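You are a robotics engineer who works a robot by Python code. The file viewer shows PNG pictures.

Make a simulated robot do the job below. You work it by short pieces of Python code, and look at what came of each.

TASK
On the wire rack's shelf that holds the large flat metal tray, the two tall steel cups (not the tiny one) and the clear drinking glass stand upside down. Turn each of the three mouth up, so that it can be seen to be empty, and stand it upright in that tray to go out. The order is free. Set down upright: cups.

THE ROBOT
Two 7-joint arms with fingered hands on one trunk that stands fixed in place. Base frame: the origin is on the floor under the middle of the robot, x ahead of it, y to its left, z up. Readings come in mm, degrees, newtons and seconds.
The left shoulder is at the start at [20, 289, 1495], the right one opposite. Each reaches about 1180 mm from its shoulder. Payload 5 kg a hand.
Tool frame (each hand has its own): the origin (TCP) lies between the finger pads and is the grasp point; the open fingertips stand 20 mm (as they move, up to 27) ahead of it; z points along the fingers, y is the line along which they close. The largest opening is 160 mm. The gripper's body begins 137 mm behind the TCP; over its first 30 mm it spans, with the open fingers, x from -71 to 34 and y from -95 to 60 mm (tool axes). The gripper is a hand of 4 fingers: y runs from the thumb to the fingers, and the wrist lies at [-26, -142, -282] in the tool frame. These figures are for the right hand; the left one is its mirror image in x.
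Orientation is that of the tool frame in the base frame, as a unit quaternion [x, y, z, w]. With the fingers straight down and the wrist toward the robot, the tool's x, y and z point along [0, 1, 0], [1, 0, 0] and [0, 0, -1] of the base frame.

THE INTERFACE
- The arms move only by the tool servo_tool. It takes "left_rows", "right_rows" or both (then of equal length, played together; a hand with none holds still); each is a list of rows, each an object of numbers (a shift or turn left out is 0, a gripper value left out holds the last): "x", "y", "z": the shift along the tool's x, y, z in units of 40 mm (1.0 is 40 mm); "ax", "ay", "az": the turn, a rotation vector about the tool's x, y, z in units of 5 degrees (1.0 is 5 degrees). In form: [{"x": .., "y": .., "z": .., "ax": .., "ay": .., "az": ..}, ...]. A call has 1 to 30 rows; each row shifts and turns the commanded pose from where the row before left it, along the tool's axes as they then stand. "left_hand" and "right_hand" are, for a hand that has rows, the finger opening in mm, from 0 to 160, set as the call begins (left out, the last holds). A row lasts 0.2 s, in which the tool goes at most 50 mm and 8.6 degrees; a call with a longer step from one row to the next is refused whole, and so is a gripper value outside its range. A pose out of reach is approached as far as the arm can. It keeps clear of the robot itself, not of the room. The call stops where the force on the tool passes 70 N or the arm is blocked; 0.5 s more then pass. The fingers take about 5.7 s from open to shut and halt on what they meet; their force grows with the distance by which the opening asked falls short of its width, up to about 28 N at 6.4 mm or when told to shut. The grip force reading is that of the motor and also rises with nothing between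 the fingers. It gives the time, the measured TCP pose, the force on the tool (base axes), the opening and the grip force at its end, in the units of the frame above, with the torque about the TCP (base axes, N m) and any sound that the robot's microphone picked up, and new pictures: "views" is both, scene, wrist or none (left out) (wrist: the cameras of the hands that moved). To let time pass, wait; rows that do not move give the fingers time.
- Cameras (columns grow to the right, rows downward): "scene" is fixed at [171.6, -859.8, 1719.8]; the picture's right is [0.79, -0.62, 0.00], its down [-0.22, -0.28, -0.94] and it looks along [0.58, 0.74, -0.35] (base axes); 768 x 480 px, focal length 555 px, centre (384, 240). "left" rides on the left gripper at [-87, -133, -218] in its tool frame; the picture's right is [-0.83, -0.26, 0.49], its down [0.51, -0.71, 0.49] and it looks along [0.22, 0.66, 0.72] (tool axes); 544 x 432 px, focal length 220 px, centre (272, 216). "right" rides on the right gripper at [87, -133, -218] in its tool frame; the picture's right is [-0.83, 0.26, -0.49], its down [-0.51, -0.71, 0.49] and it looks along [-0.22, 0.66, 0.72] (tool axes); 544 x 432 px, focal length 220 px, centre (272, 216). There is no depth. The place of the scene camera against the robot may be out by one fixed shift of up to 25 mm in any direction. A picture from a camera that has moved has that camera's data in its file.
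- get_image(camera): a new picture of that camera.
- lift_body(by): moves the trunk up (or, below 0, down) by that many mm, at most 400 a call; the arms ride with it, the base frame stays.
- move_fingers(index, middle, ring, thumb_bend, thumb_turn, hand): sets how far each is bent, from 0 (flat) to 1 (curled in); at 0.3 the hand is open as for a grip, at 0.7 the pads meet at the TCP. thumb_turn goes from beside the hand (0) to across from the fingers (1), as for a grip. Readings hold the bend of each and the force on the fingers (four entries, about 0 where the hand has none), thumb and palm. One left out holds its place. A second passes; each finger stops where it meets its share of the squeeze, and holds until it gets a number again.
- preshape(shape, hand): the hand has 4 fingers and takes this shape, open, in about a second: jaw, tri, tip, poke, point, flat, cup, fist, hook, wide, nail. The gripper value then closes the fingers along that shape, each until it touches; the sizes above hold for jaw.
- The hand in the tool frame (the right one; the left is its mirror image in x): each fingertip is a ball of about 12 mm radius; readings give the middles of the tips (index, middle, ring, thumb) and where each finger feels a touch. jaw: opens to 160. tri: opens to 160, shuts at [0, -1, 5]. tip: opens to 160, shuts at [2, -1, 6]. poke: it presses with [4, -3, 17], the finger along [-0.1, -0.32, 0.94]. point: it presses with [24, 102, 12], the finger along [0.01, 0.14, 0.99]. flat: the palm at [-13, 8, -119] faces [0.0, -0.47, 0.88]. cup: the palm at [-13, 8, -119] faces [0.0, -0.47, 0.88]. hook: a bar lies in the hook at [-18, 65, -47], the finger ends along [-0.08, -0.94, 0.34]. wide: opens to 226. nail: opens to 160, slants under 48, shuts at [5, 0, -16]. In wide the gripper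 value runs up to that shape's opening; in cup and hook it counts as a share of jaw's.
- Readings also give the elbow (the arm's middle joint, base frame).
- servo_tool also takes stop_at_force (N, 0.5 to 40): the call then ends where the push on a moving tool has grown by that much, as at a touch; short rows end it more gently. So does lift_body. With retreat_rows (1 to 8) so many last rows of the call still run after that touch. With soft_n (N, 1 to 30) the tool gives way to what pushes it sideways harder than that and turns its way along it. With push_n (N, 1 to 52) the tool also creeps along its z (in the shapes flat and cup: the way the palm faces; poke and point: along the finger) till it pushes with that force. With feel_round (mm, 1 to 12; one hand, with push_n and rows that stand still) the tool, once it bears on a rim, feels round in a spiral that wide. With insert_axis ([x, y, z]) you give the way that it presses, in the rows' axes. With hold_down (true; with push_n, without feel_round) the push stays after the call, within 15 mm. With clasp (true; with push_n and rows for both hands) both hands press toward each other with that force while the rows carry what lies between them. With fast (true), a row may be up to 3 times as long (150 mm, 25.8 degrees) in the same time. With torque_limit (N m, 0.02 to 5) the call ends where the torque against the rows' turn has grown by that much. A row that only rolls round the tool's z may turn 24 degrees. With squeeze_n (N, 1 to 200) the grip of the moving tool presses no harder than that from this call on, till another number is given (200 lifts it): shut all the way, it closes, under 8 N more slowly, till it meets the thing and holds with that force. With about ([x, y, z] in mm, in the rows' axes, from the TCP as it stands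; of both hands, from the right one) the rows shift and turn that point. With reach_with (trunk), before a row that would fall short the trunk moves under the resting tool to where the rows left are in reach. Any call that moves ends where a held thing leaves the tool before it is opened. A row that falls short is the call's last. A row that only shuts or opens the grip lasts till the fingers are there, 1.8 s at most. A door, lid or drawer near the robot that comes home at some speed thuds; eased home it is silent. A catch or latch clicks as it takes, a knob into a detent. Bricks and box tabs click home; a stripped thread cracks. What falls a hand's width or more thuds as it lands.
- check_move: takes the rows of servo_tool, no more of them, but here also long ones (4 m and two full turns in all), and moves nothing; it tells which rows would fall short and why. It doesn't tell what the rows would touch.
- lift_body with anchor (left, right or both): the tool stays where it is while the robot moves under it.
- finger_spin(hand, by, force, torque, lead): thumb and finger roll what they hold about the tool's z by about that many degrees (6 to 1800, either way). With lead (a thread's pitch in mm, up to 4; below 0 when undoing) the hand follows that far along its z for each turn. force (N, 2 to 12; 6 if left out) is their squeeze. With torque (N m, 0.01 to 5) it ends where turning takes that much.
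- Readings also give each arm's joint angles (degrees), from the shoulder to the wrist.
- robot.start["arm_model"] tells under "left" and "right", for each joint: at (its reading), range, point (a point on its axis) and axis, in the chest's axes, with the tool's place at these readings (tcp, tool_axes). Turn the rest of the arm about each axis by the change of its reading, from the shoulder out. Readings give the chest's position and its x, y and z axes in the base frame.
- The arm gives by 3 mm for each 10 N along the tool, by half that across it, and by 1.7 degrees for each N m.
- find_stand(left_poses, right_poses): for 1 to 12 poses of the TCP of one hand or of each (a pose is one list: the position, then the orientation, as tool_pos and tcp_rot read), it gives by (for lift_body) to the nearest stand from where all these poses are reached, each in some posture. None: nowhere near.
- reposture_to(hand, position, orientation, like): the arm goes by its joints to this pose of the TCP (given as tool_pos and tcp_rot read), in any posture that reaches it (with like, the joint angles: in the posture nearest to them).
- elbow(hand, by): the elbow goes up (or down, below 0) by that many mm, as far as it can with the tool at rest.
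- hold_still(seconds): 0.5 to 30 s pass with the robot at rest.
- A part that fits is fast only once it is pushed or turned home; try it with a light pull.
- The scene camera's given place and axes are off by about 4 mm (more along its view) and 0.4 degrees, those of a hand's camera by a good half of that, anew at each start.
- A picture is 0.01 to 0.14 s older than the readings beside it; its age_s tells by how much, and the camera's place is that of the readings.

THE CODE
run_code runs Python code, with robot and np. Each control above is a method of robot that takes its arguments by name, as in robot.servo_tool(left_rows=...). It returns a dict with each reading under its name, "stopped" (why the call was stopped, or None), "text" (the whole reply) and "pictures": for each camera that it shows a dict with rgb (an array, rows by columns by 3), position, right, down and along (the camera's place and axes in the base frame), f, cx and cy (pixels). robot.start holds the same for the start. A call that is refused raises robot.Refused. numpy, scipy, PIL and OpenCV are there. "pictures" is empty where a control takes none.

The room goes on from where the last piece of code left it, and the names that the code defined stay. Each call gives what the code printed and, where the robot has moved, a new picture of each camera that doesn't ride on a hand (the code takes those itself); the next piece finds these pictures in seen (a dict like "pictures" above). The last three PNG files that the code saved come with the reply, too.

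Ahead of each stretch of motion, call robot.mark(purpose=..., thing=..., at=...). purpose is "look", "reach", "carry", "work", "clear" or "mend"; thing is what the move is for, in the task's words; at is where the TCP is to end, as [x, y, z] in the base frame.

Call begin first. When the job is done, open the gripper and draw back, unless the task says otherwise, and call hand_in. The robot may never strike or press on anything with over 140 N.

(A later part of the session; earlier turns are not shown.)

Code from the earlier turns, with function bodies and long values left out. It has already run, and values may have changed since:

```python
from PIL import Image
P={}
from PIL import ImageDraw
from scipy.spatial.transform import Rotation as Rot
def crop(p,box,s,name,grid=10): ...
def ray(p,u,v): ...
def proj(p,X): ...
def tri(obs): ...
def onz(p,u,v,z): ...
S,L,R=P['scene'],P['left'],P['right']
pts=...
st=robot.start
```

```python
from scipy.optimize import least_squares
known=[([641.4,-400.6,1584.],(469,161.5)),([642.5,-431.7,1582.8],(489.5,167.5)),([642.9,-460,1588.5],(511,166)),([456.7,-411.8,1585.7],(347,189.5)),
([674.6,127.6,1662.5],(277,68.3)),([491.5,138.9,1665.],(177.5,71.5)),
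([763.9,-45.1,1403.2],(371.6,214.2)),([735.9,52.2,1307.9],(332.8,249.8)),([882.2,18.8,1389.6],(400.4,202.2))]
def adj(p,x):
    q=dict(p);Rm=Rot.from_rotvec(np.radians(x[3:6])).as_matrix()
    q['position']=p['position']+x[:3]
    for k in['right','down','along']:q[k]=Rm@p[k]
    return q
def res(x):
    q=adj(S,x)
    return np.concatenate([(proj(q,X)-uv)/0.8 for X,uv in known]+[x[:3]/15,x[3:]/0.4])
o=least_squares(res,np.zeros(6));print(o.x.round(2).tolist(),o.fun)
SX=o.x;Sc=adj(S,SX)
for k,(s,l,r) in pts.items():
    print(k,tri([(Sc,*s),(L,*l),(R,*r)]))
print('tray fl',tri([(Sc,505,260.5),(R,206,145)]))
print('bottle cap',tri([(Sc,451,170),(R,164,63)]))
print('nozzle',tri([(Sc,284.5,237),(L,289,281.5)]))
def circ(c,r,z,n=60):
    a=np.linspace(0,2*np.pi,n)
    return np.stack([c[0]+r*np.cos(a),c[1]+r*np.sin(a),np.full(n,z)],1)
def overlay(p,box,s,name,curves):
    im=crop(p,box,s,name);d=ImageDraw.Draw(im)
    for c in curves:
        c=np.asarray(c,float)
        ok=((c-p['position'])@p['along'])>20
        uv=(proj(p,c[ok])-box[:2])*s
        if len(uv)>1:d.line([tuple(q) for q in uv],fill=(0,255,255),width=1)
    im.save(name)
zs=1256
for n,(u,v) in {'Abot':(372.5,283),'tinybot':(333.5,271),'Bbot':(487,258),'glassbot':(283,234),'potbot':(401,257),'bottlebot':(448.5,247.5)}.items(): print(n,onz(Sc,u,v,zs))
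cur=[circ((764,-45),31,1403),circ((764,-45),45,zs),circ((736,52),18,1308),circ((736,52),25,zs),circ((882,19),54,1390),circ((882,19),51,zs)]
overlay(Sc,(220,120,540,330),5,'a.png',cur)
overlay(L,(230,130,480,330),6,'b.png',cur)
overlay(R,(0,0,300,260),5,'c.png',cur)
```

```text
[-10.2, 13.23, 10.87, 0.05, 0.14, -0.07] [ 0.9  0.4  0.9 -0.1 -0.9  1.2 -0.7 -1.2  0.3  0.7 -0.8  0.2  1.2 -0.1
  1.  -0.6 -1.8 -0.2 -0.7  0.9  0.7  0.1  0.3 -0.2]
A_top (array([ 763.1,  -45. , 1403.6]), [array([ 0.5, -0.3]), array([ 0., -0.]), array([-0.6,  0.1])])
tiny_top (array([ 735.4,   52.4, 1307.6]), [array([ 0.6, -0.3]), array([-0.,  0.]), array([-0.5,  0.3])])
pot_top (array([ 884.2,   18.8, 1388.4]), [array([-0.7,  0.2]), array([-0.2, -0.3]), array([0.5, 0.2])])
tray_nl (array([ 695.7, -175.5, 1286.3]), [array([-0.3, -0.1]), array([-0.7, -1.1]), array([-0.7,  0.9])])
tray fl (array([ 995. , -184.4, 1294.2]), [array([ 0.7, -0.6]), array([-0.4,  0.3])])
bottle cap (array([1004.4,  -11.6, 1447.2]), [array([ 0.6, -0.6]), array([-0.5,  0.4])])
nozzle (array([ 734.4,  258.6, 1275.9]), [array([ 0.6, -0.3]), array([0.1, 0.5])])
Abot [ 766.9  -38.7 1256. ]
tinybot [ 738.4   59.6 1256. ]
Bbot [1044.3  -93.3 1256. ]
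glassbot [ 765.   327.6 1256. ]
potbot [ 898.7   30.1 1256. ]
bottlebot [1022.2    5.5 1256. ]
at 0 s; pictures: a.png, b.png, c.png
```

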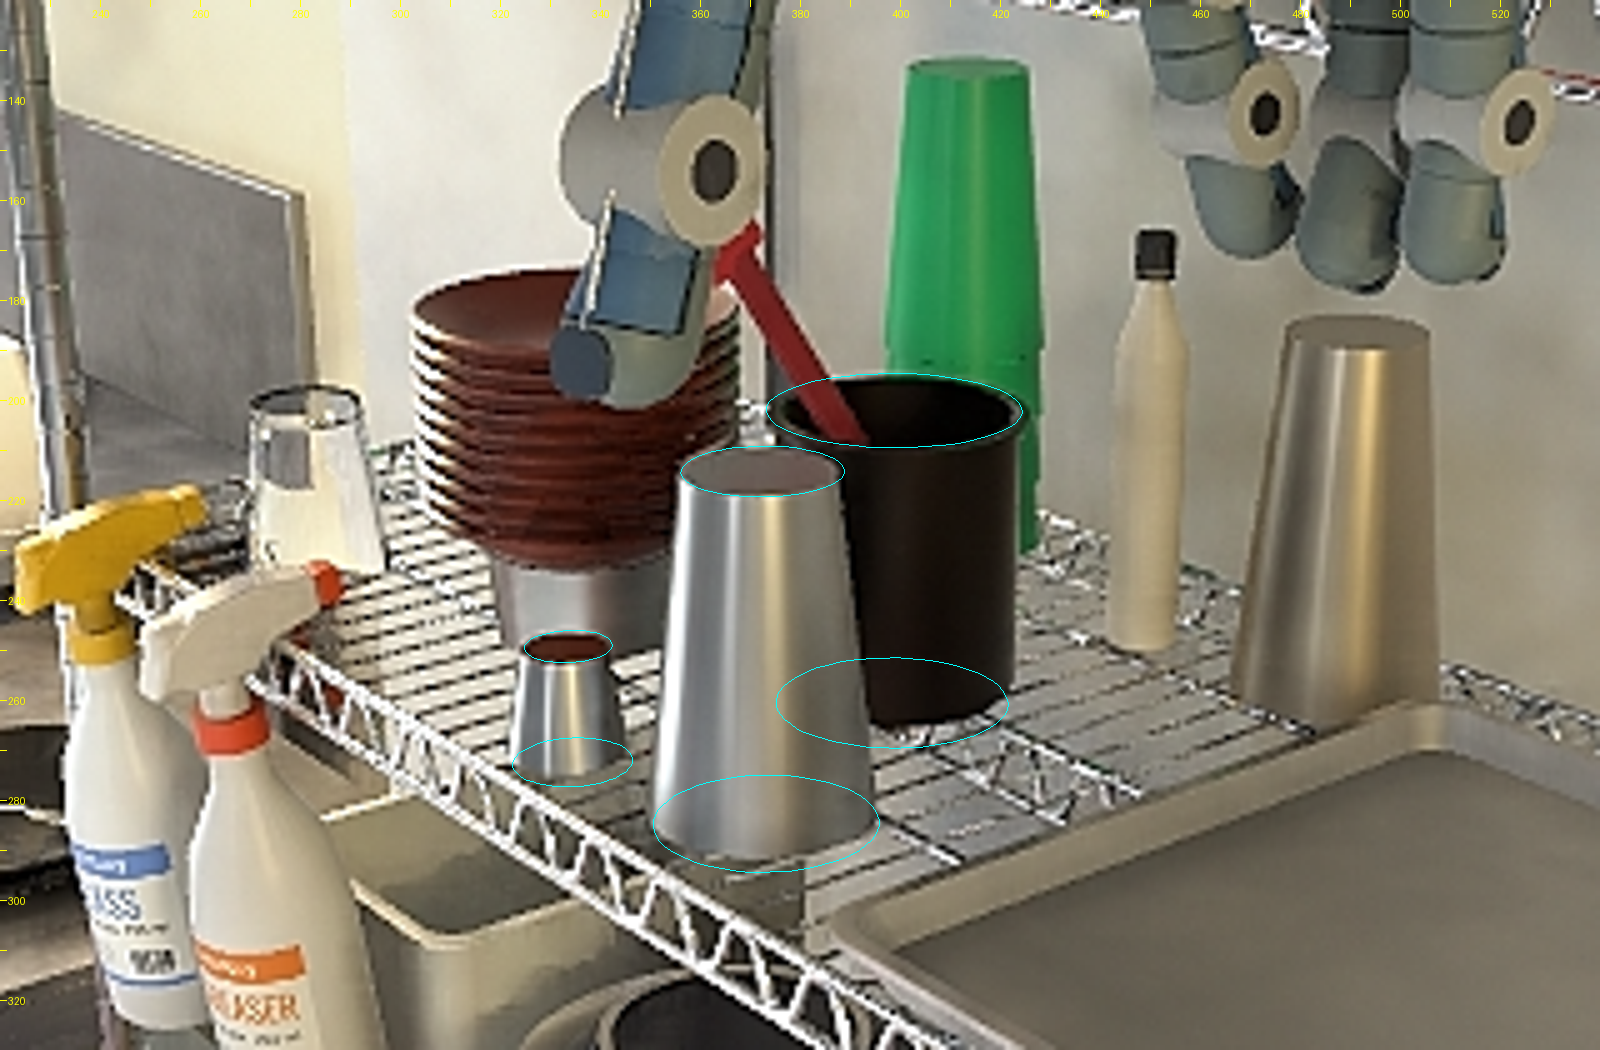

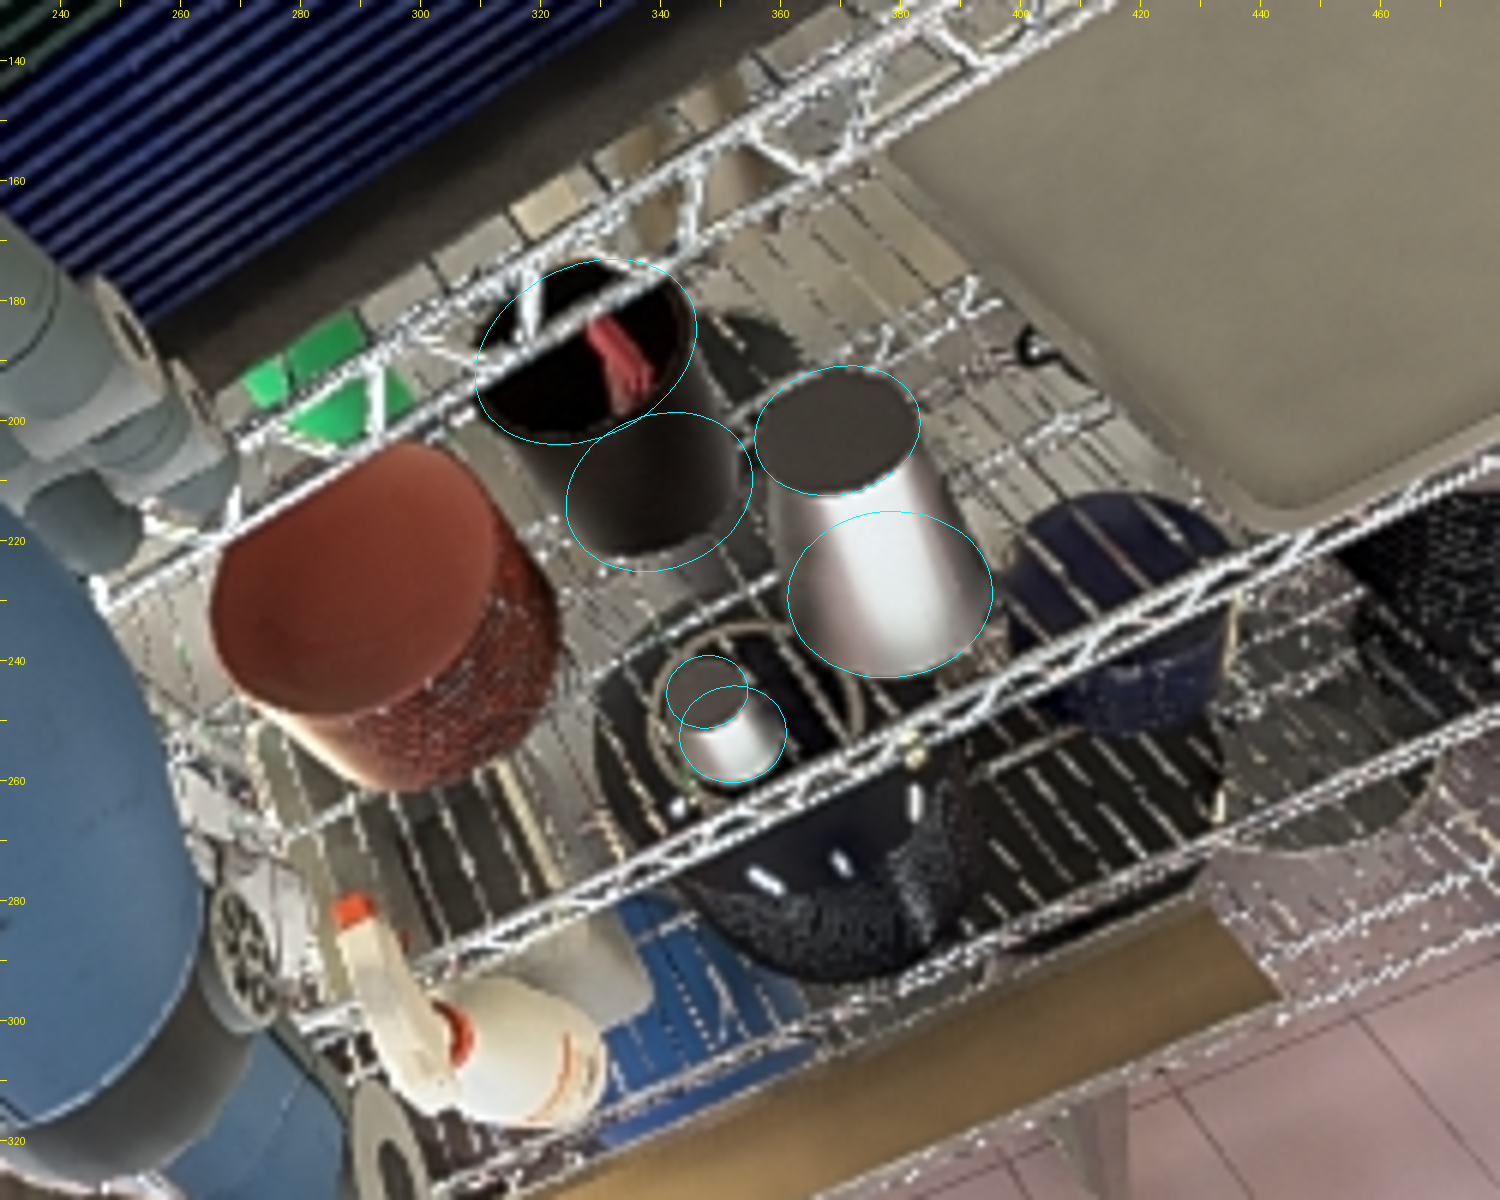

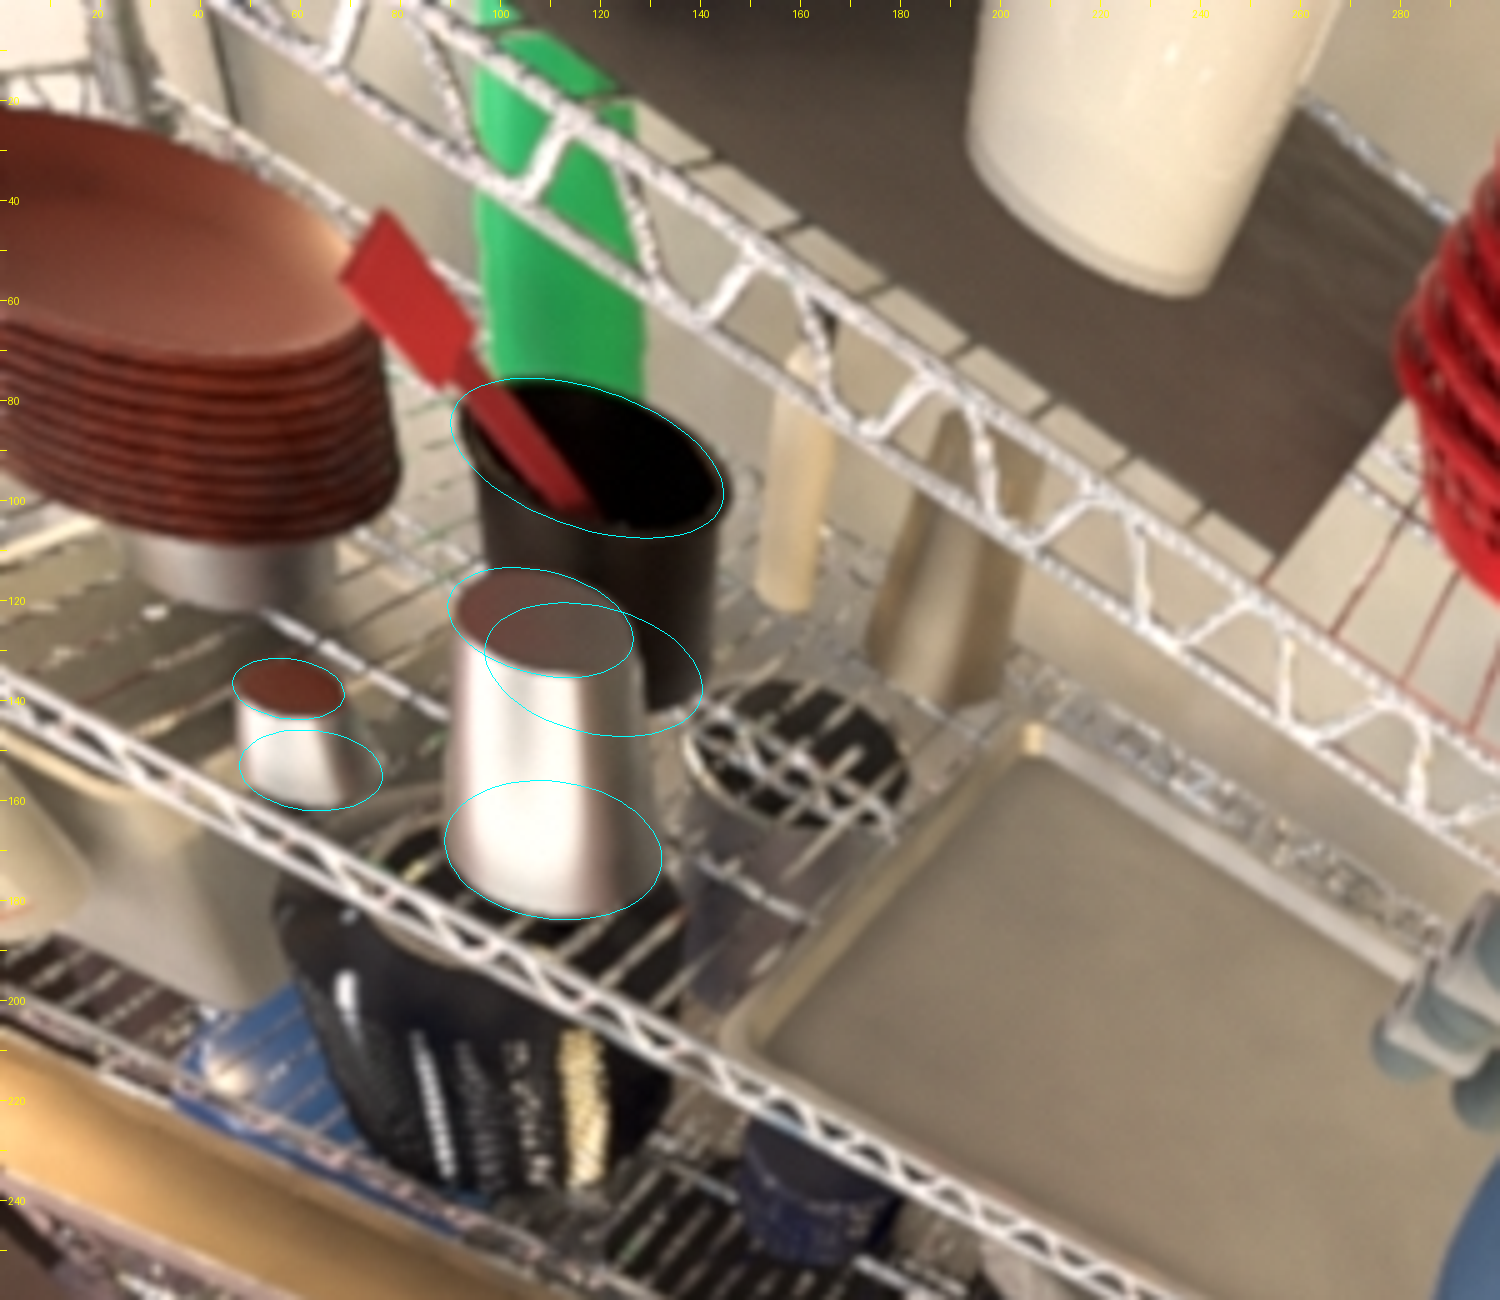

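```python
zs=1264
def onx(p,u,v,x):
    o,d=ray(p,u,v);return o+d*(x-o[0])/d[0]
def atxy(p,u,v,c):
    o,d=ray(p,u,v);t=((np.array(c[:2])-o[:2])@d[:2])/(d[:2]@d[:2]);return o+d*t
for n,(u,v),top in [('B',(487,258),(491.5,186.5)),('glass',(283,233),(281,200.5)),('bottle',(448.5,247.5),(451,166)),('bowlbase',(337,246),(335,182)),('green',(412,229),(413.5,133))]:
    b=onz(Sc,u,v,zs);print(n,b,atxy(Sc,*top,b),'mm/px',((b-Sc['position'])@Sc['along'])/555)
print('B from R',onz(R,187,132,zs))
# line fitting: planes via cameras
def plane(p,a,b):
    o,d1=ray(p,*a);_,d2=ray(p,*b);n=np.cross(d1,d2);n/=np.linalg.norm(n);return n,n@o
def line_at(pl,y):
    A=np.array([n[[0,2]] for n,c in pl]);b=np.array([c-n[1]*y for n,c in pl]);x=np.linalg.lstsq(A,b,rcond=None)[0];return x,A@x-b
up_low=[plane(Sc,(535,138),(757,175.5)),plane(L,(248,230),(414,131)),plane(R,(44,0),(300,174))]
sh_top=[plane(Sc,(376,309),(650,473)),plane(L,(300,293),(478,206)),plane(R,(0,134.5),(230,254))]
for y in(-600,-300,0,300): print(y,'upper lower rail',line_at(up_low,y),'shelf top rail',line_at(sh_top,y))
for n,uv in {'tray nr':(632,449),'tray nl':(387,304),'tray fl':(505,260.5),'tray back':(725,341),'tray right':(712,388)}.items(): print(n,onz(Sc,*uv,1290))
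for n,uv in {'tray floor fl':(507,269.5),'tray floor back':(722,355)}.items(): print(n,onz(Sc,*uv,1266))
print('postL',onx(Sc,220,87,695),onx(Sc,233,215,695),'postR',onx(Sc,712,470,685),onx(Sc,750,280,685))
print('spatula',tri([(Sc,366,168),(R,83,66)]))
crop(P['scene'],(210,180,320,290),12,'a.png')
crop(P['left'],(120,200,340,380),7,'b.png')
```

```text
B [1029.4 -106.  1264. ] [1028.9 -105.4 1425. ] mm/px 2.1828296909640077
glass [ 758.3  314.2 1264. ] [ 759.   313.9 1347.1] mm/px 2.457101040328136
bottle [1007.7   -8.8 1264. ] [1006.3   -7.4 1453.8] mm/px 2.288930238790971
bowlbase [ 813.3  158.3 1264. ] [ 813.7  158.  1415.9] mm/px 2.3078280626014362
green [1025.1  138.6 1264. ] [1025.   138.7 1503.4] mm/px 2.5023077985935287
B from R [1035.4 -102.8 1264. ]
-600 upper lower rail (array([ 690.6, 1615.2]), array([-0.5, -0.8,  1.3])) shelf top rail (array([ 693.4, 1272. ]), array([-2.7, -7.9, 10.3]))
-300 upper lower rail (array([ 695.3, 1612.9]), array([-0.3, -0.5,  0.8])) shelf top rail (array([ 694.5, 1268.6]), array([-2. , -5.8,  7.6]))
0 upper lower rail (array([ 700. , 1610.6]), array([-0.1, -0.2,  0.4])) shelf top rail (array([ 695.7, 1265.2]), array([-1.3, -3.8,  5. ]))
300 upper lower rail (array([ 704.7, 1608.3]), array([ 0. ,  0.1, -0.1])) shelf top rail (array([ 696.8, 1261.8]), array([-0.6, -1.8,  2.3]))
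tray nr [ 688.  -625.9 1290. ]
tray nl [ 692.  -179.5 1290. ]
tray fl [ 999.7 -179.1 1290. ]
tray back [1016.1 -591.5 1290. ]
tray right [ 877.3 -631.4 1290. ]
tray floor fl [1011.4 -176.8 1266. ]
tray floor back [1015.7 -592.2 1266. ]
postL [ 695.   457.9 1604.8] [ 695.   459.8 1286.1] postR [ 685.  -706.3 1321.2] [ 685.  -697.7 1525.4]
spatula (array([ 796.9,   22.3, 1474. ]), [array([-1.1,  0.5]), array([ 1.4, -0.4])])
at 0 s; pictures: a.png, b.png
```

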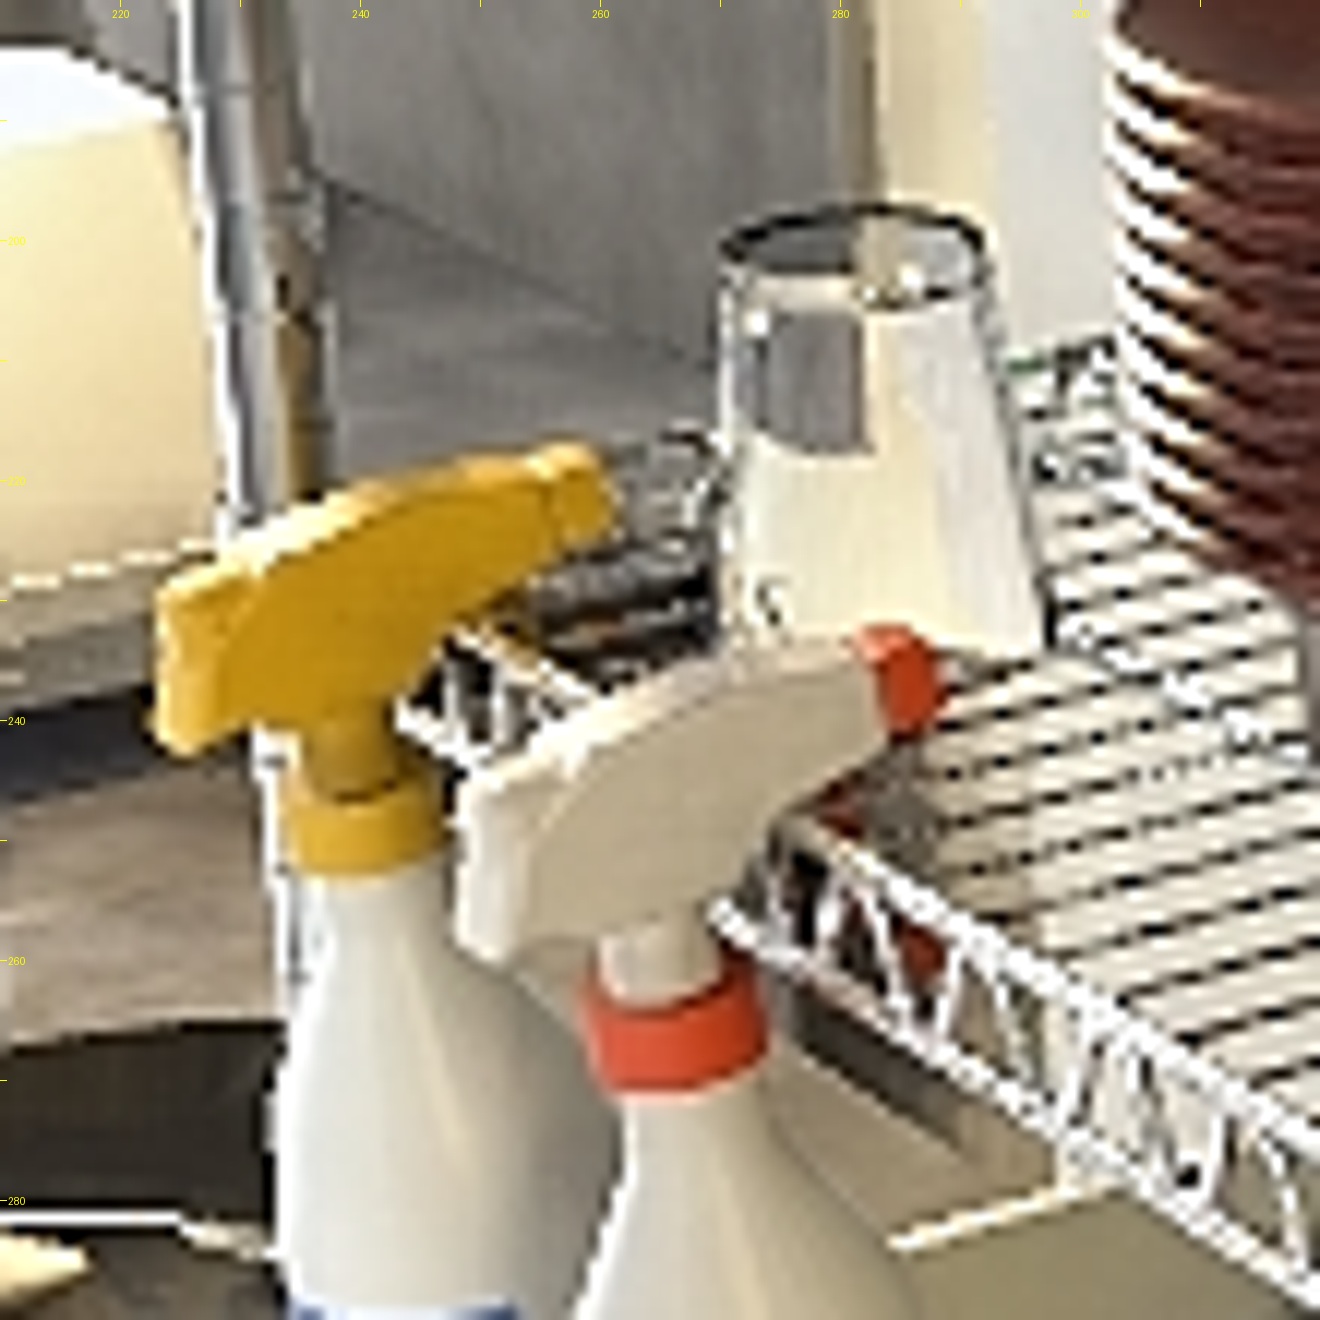

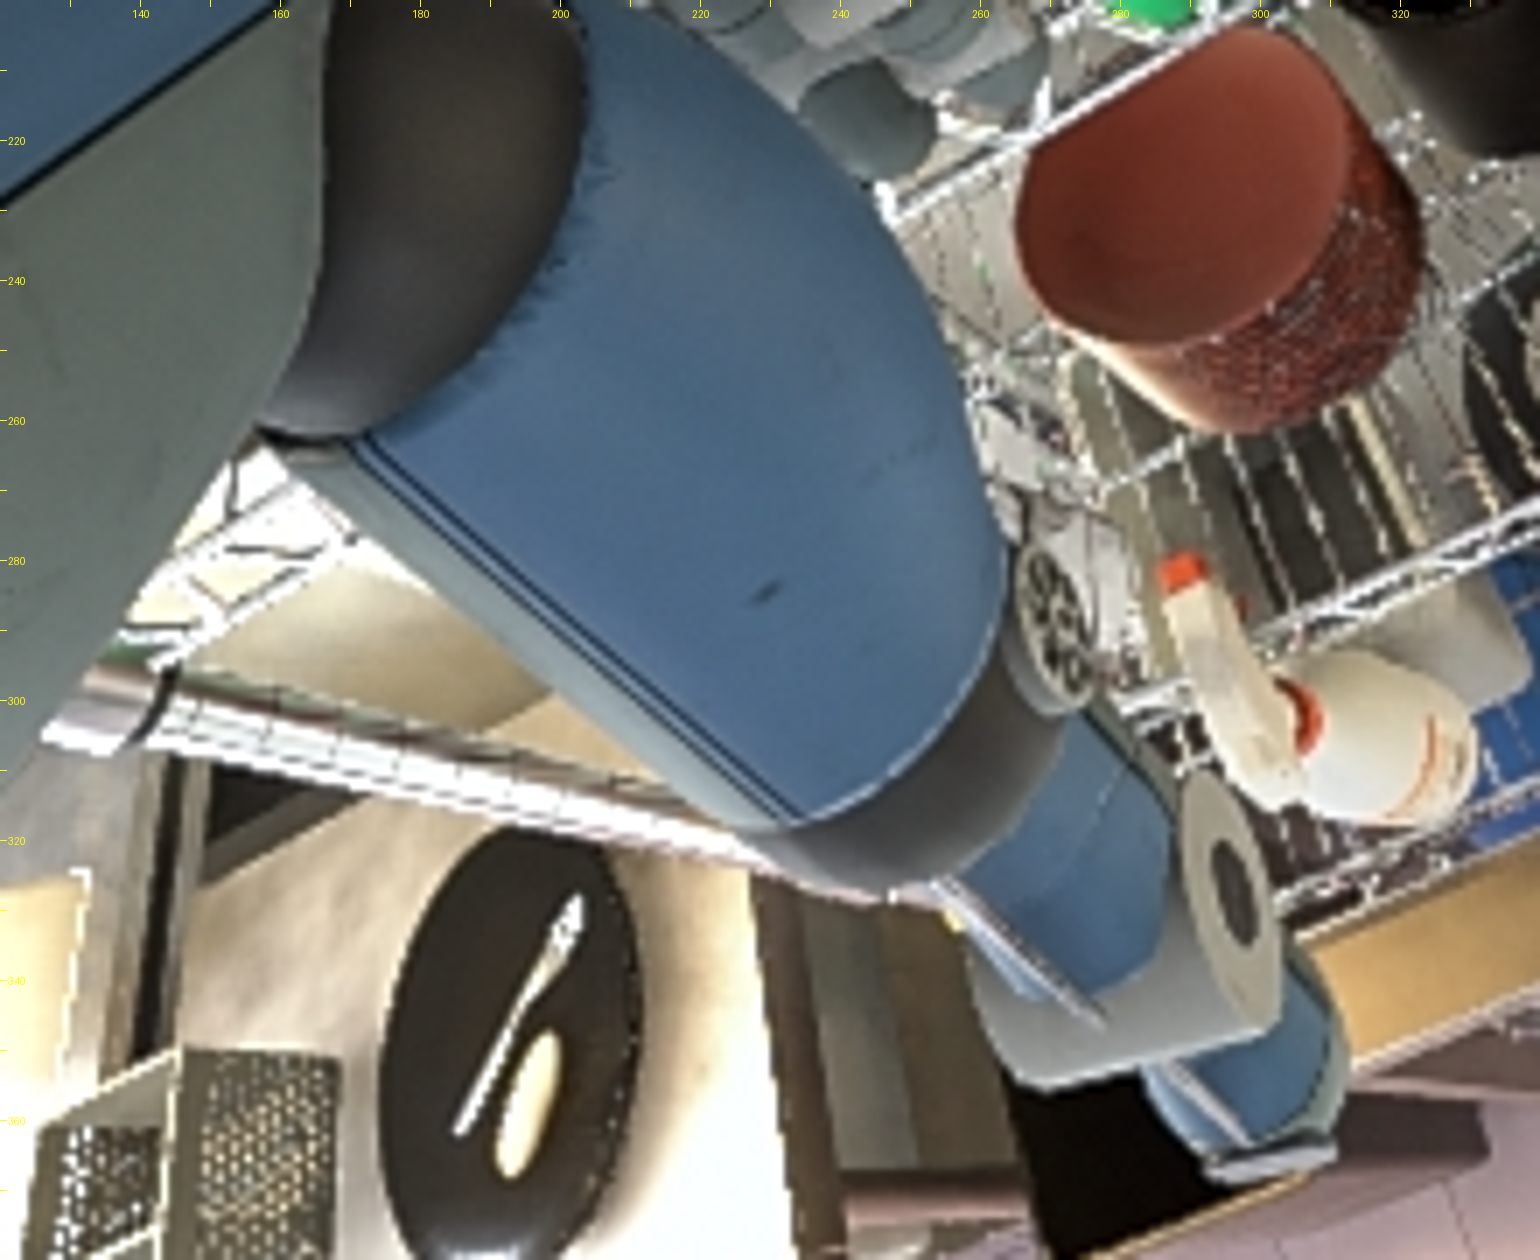

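```python
from scipy.spatial.transform import Slerp, RotationSpline
from scipy.interpolate import PchipInterpolator, CubicSpline
AM=robot.start['arm_model']
last=dict(robot.start)
def upd(r):
    for k,v in r.items():
        if k!='pictures': last[k]=v
    return r
def pose(h): return np.array(last[h+'_tool_pos'],float),Rot.from_quat(last[h+'_tcp_rot'])
def fk(h,q,chest=None):
    m=AM[h];Rm=np.eye(3);t=np.zeros(3);pts=[];axs=[]
    for i in range(7):
        a=np.array(m['axis'][i]);a/=np.linalg.norm(a);p=np.array(m['point'][i])
        pts.append(Rm@p+t);axs.append(Rm@a)
        Ri=Rot.from_rotvec(a*np.radians(q[i]-m['at'][i])).as_matrix()
        t=t+Rm@(p-Ri@p);Rm=Rm@Ri
    C=np.array(last['chest axes']).T;c=np.array(last['chest position'])
    tcp=C@(Rm@np.array(m['tcp'])+t)+c
    return tcp,Rot.from_matrix(C@Rm@np.array(m['tool_axes']).T),np.array(pts)@C.T+c,np.array(axs)@C.T
def ik(h,q,p,R_,it=30):
    q=np.array(q,float);rg=np.array(AM[h]['range'])
    for _ in range(it):
        t,r,pts,axs=fk(h,q)
        e=np.r_[(p-t)/400,(R_*r.inv()).as_rotvec()]
        if np.linalg.norm(e)<1e-4:break
        J=np.r_[np.cross(axs,t-pts).T/400,axs.T]
        dq=J.T@np.linalg.solve(J@J.T+1e-3*np.eye(6),e)
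        q=np.clip(q+np.degrees(dq),rg[:,0],rg[:,1])
    return q,np.linalg.norm(e)
def ori(h,yaw,pitch,inv=False,roll=0):
    # tool z at yaw (left +), pitched down; index finger on top unless inv
    z=np.array([np.cos(np.radians(yaw))*np.cos(np.radians(pitch)),np.sin(np.radians(yaw))*np.cos(np.radians(pitch)),-np.sin(np.radians(pitch))])
    y=np.array([np.sin(np.radians(yaw)),-np.cos(np.radians(yaw)),0])
    if (h=='left')!=inv:y=-y
    return Rot.from_matrix(np.stack([np.cross(y,z),y,z],1))*Rot.from_rotvec([0,0,np.radians(roll)])
def path(wps,vs=40,va=7.5,ease=True,n=None):
    ps=np.array([w[0] for w in wps],float);rs=Rot.concatenate([w[1] for w in wps])
    d=[max(np.linalg.norm(ps[i+1]-ps[i])/vs,np.degrees((rs[i].inv()*rs[i+1]).magnitude())/va,1e-3) for i in range(len(ps)-1)]
    t=np.r_[0,np.cumsum(d)]
    fp=PchipInterpolator(t,ps);fr=Slerp(t,rs)
    tt=np.linspace(0,t[-1],600);pp=fp(tt);rr=fr(tt)
    c=np.r_[0,np.cumsum(np.maximum(np.linalg.norm(np.diff(pp,axis=0),axis=1)/vs,np.degrees((rr[:-1].inv()*rr[1:]).magnitude())/va))]
    N=n or int(np.ceil(c[-1]+(1.4 if ease else 0)))
    w=np.ones(N)
    if ease and N>=4:w[0]=w[-1]=.5;w[1]=w[-2]=.8
    s=np.cumsum(w)/w.sum()*c[-1];ts=np.clip(np.interp(s,c,tt),0,t[-1])
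    return [(fp(x),fr(x)) for x in ts]
def rows_of(start,poses):
    p,r=start;out=[]
    for q,s in poses:
        d=r.inv().apply(q-p)/40;a=np.degrees((r.inv()*s).as_rotvec())/5
        out.append(dict(x=float(d[0]),y=float(d[1]),z=float(d[2]),ax=float(a[0]),ay=float(a[1]),az=float(a[2])));p,r=q,s
    return out
def sim(h,poses,q=None,every=4):
    q=np.array(last[h+'_joint angles']) if q is None else q
    for i,(p,r) in enumerate(poses):
        q,e=ik(h,q,p,r)
        if every and (i%every==0 or i==len(poses)-1 or e>.01):
            pts=fk(h,q)[2];print(i,q.round(0),'el',pts[3].round(0),'wr',pts[5].round(0),'ERR' if e>.01 else '')
    return q
for h in['left','right']:
    t,r,pts_,_=fk(h,last[h+'_joint angles']);print(t,last[h+'_tool_pos'],pts_[3],r.inv().apply(pts_[5]-t))
A=np.array([763.,-45,1263]);B=np.array([1031.,-104,1263]);G=np.array([759.,314,1263])
RA=ori('right',20,0);pA=A+[0,0,77]
pa=path([pose('right'),(pA-RA.apply([0,0,130])+[0,0,15],RA),(pA,RA)])
print(len(pa));q=sim('right',pa)
print(robot.check_move(right_rows=rows_of(pose('right'),pa))['text'])
```

```text
[ 575.2  141.8 1673.7] [584.2, 138.9, 1667.9] [ 206.4  498.9 1846.1] [  26.4 -142.4 -281.9]
[ 540.5 -409.6 1593.8] [550.4, -411.7, 1588.8] [  98.4 -673.1 1713.9] [ -26.4 -142.4 -282. ]
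20
0 [165.  64.  51. 112. -77. -78.  45.] el [ 100. -678. 1704.] wr [ 398. -433. 1853.] 
4 [ 163.   72.   47.  136. -102.  -64.   91.] el [  92. -705. 1647.] wr [ 333. -374. 1706.] 
6 [ 155.   69.   45.  144. -125.  -63.  122.] el [ 118. -699. 1649.] wr [ 320. -338. 1633.] ERR
7 [ 149.   66.   45.  144. -138.  -67.  139.] el [ 145. -688. 1657.] wr [ 334. -324. 1602.] ERR
8 [ 142.   61.   46.  144. -150.  -73.  155.] el [ 185. -669. 1667.] wr [ 346. -301. 1565.] ERR
9 [ 133.   54.   47.  144. -159.  -82.  170.] el [ 240. -638. 1672.] wr [ 352. -268. 1523.] ERR
10 [ 114.   51.   60.  144. -164.  -95.  172.] el [ 303. -619. 1605.] wr [ 347. -228. 1475.] ERR
11 [ 102.   46.   67.  144. -164. -105.  172.] el [ 349. -589. 1550.] wr [ 333. -190. 1437.] ERR
12 [  95.   41.   69.  144. -164. -113.  172.] el [ 380. -556. 1512.] wr [ 314. -160. 1408.] ERR
13 [  90.   36.   69.  144. -164. -115.  172.] el [ 400. -527. 1481.] wr [ 295. -138. 1383.] ERR
14 [  85.   33.   68.  144. -164. -115.  172.] el [ 411. -504. 1450.] wr [ 275. -123. 1361.] ERR
15 [  82.   30.   68.  144. -164. -115.  172.] el [ 418. -484. 1426.] wr [ 259. -110. 1345.] ERR
16 [  82.   28.   70.  136. -164. -115.  172.] el [ 425. -468. 1427.] wr [ 307.  -81. 1337.] ERR
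17 [  82.   26.   72.  129. -164. -115.  172.] el [ 431. -456. 1429.] wr [ 353.  -60. 1334.] ERR
18 [  82.   25.   74.  124. -164. -113.  172.] el [ 434. -448. 1429.] wr [ 386.  -48. 1332.] ERR
19 [  82.   24.   74.  121. -164. -111.  172.] el [ 436. -442. 1428.] wr [ 404.  -41. 1330.] ERR
right hand would fall short: row 7, 8, 9, 10, 11, 12, 13, 14, 15, 16 (row 7: joint 4 at its end (1 is at the shoulder); short by 16.0 mm and 4.0 degrees; another posture of the arm reaches the last pose; with reach_with the robot looks for a place from which the rows are in reach)
right fingertips at the last pose, as now bent (base frame): [[796.0, -129.0, 1352.0], [798.0, -130.0, 1322.0], [792.0, -133.0, 1293.0], [732.0, 43.0, 1340.0]]
at 0 s; pictures: scene
```

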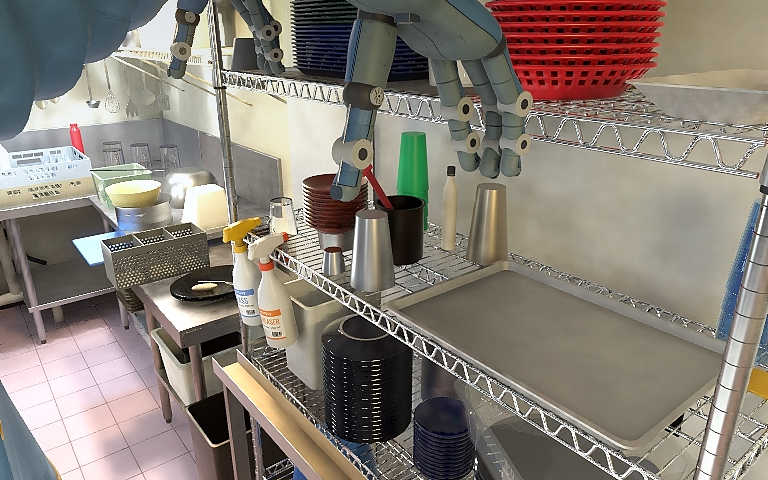

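```python
def ontool(p,u,v,h,ax,val,ps=None):
    t,r=ps or pose(h);o,d=ray(p,u,v);o=r.inv().apply(o-t);d=r.inv().apply(d);return o+d*(val-o[ax])/d[ax]
for n,uv,x in [('ring DIP disc',(523.5,144),-64),('ring PIP disc',(524.3,104),-64),('ring base',(494,55),-48),('knuckle out',(505,35),-55),('nub',(412,17),-78),('idx DIP',(473,142.5),-4),('idx PIP',(465.7,109),-4),('thumb IP',(362.7,154),-18),('thumb MP',(377,96),-18),('thumb top',(378,15),0),('palm low',(450,59),-60),('palm in',(400,35),-60),('palm in2',(365,5),-60),('back',(478,0),-40)]:
    print(n,ontool(Sc,*uv,'right',0,x))
# left hand seen from its index side
for n,uv,x in [('L idx DIP',(276,55),-27),('L idx PIP',(268.5,33),-27),('L mid PIP',(275.5,28),4),('L thumb IP',(182.5,51),-18),('L thumb MP',(190.3,17),-18)]:
    print(n,ontool(Sc,*uv,'left',0,x))
t,r=pose('left')
for n,s,l in [('thumb IP',(182.5,51),(296.5,329)),('thumb MP',(190.3,17),(271,289)),('idx PIP',(268.5,33),(251.3,185.5)),('idx DIP',(276,55),(262.8,196.5))]:
    X,e=tri([(Sc,*s),(L,*l)]);print(n,r.inv().apply(X-t),e)
crop(P['scene'],(320,0,540,210),6,'a.png')
crop(P['right'],(220,120,544,400),4,'b.png')
```

```text
ring DIP disc [-64.   91.7 -27.8]
ring PIP disc [-64.   87.2 -69.9]
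ring base [ -48.    53.7 -118.3]
knuckle out [ -55.    59.8 -136.8]
nub [ -78.   -80.2 -151.3]
idx DIP [ -4.   78.4 -22. ]
idx PIP [ -4.   63.7 -60.5]
thumb IP [-18.  -86.5 -33. ]
thumb MP [-18.  -69.2 -84.7]
thumb top [   0.   -53.8 -154.4]
palm low [ -60.   -18.7 -117.2]
palm in [ -60.   -77.3 -137.9]
palm in2 [ -60.  -112.7 -159.8]
back [ -40.   35. -168.]
L idx DIP [-27.   81.5 -20.1]
L idx PIP [-27.   69.5 -57.7]
L mid PIP [  4.  100.4 -66.2]
L thumb IP [-18.  -85.1 -30.4]
L thumb MP [-18.  -65.5 -82.8]
thumb IP [-16.5 -85.5 -30.2] [array([-0.5,  0. ]), array([-0.1, -1.2])]
thumb MP [-26.7 -69.1 -82.5] [array([-0.2,  0. ]), array([-0. , -0.6])]
idx PIP [-26.8  70.2 -58.2] [array([ 0.3, -0.3]), array([0.2, 0.6])]
idx DIP [-23.8  84.  -20.6] [array([ 0.4, -0.4]), array([0.2, 0.7])]
at 0 s; pictures: a.png, b.png
```

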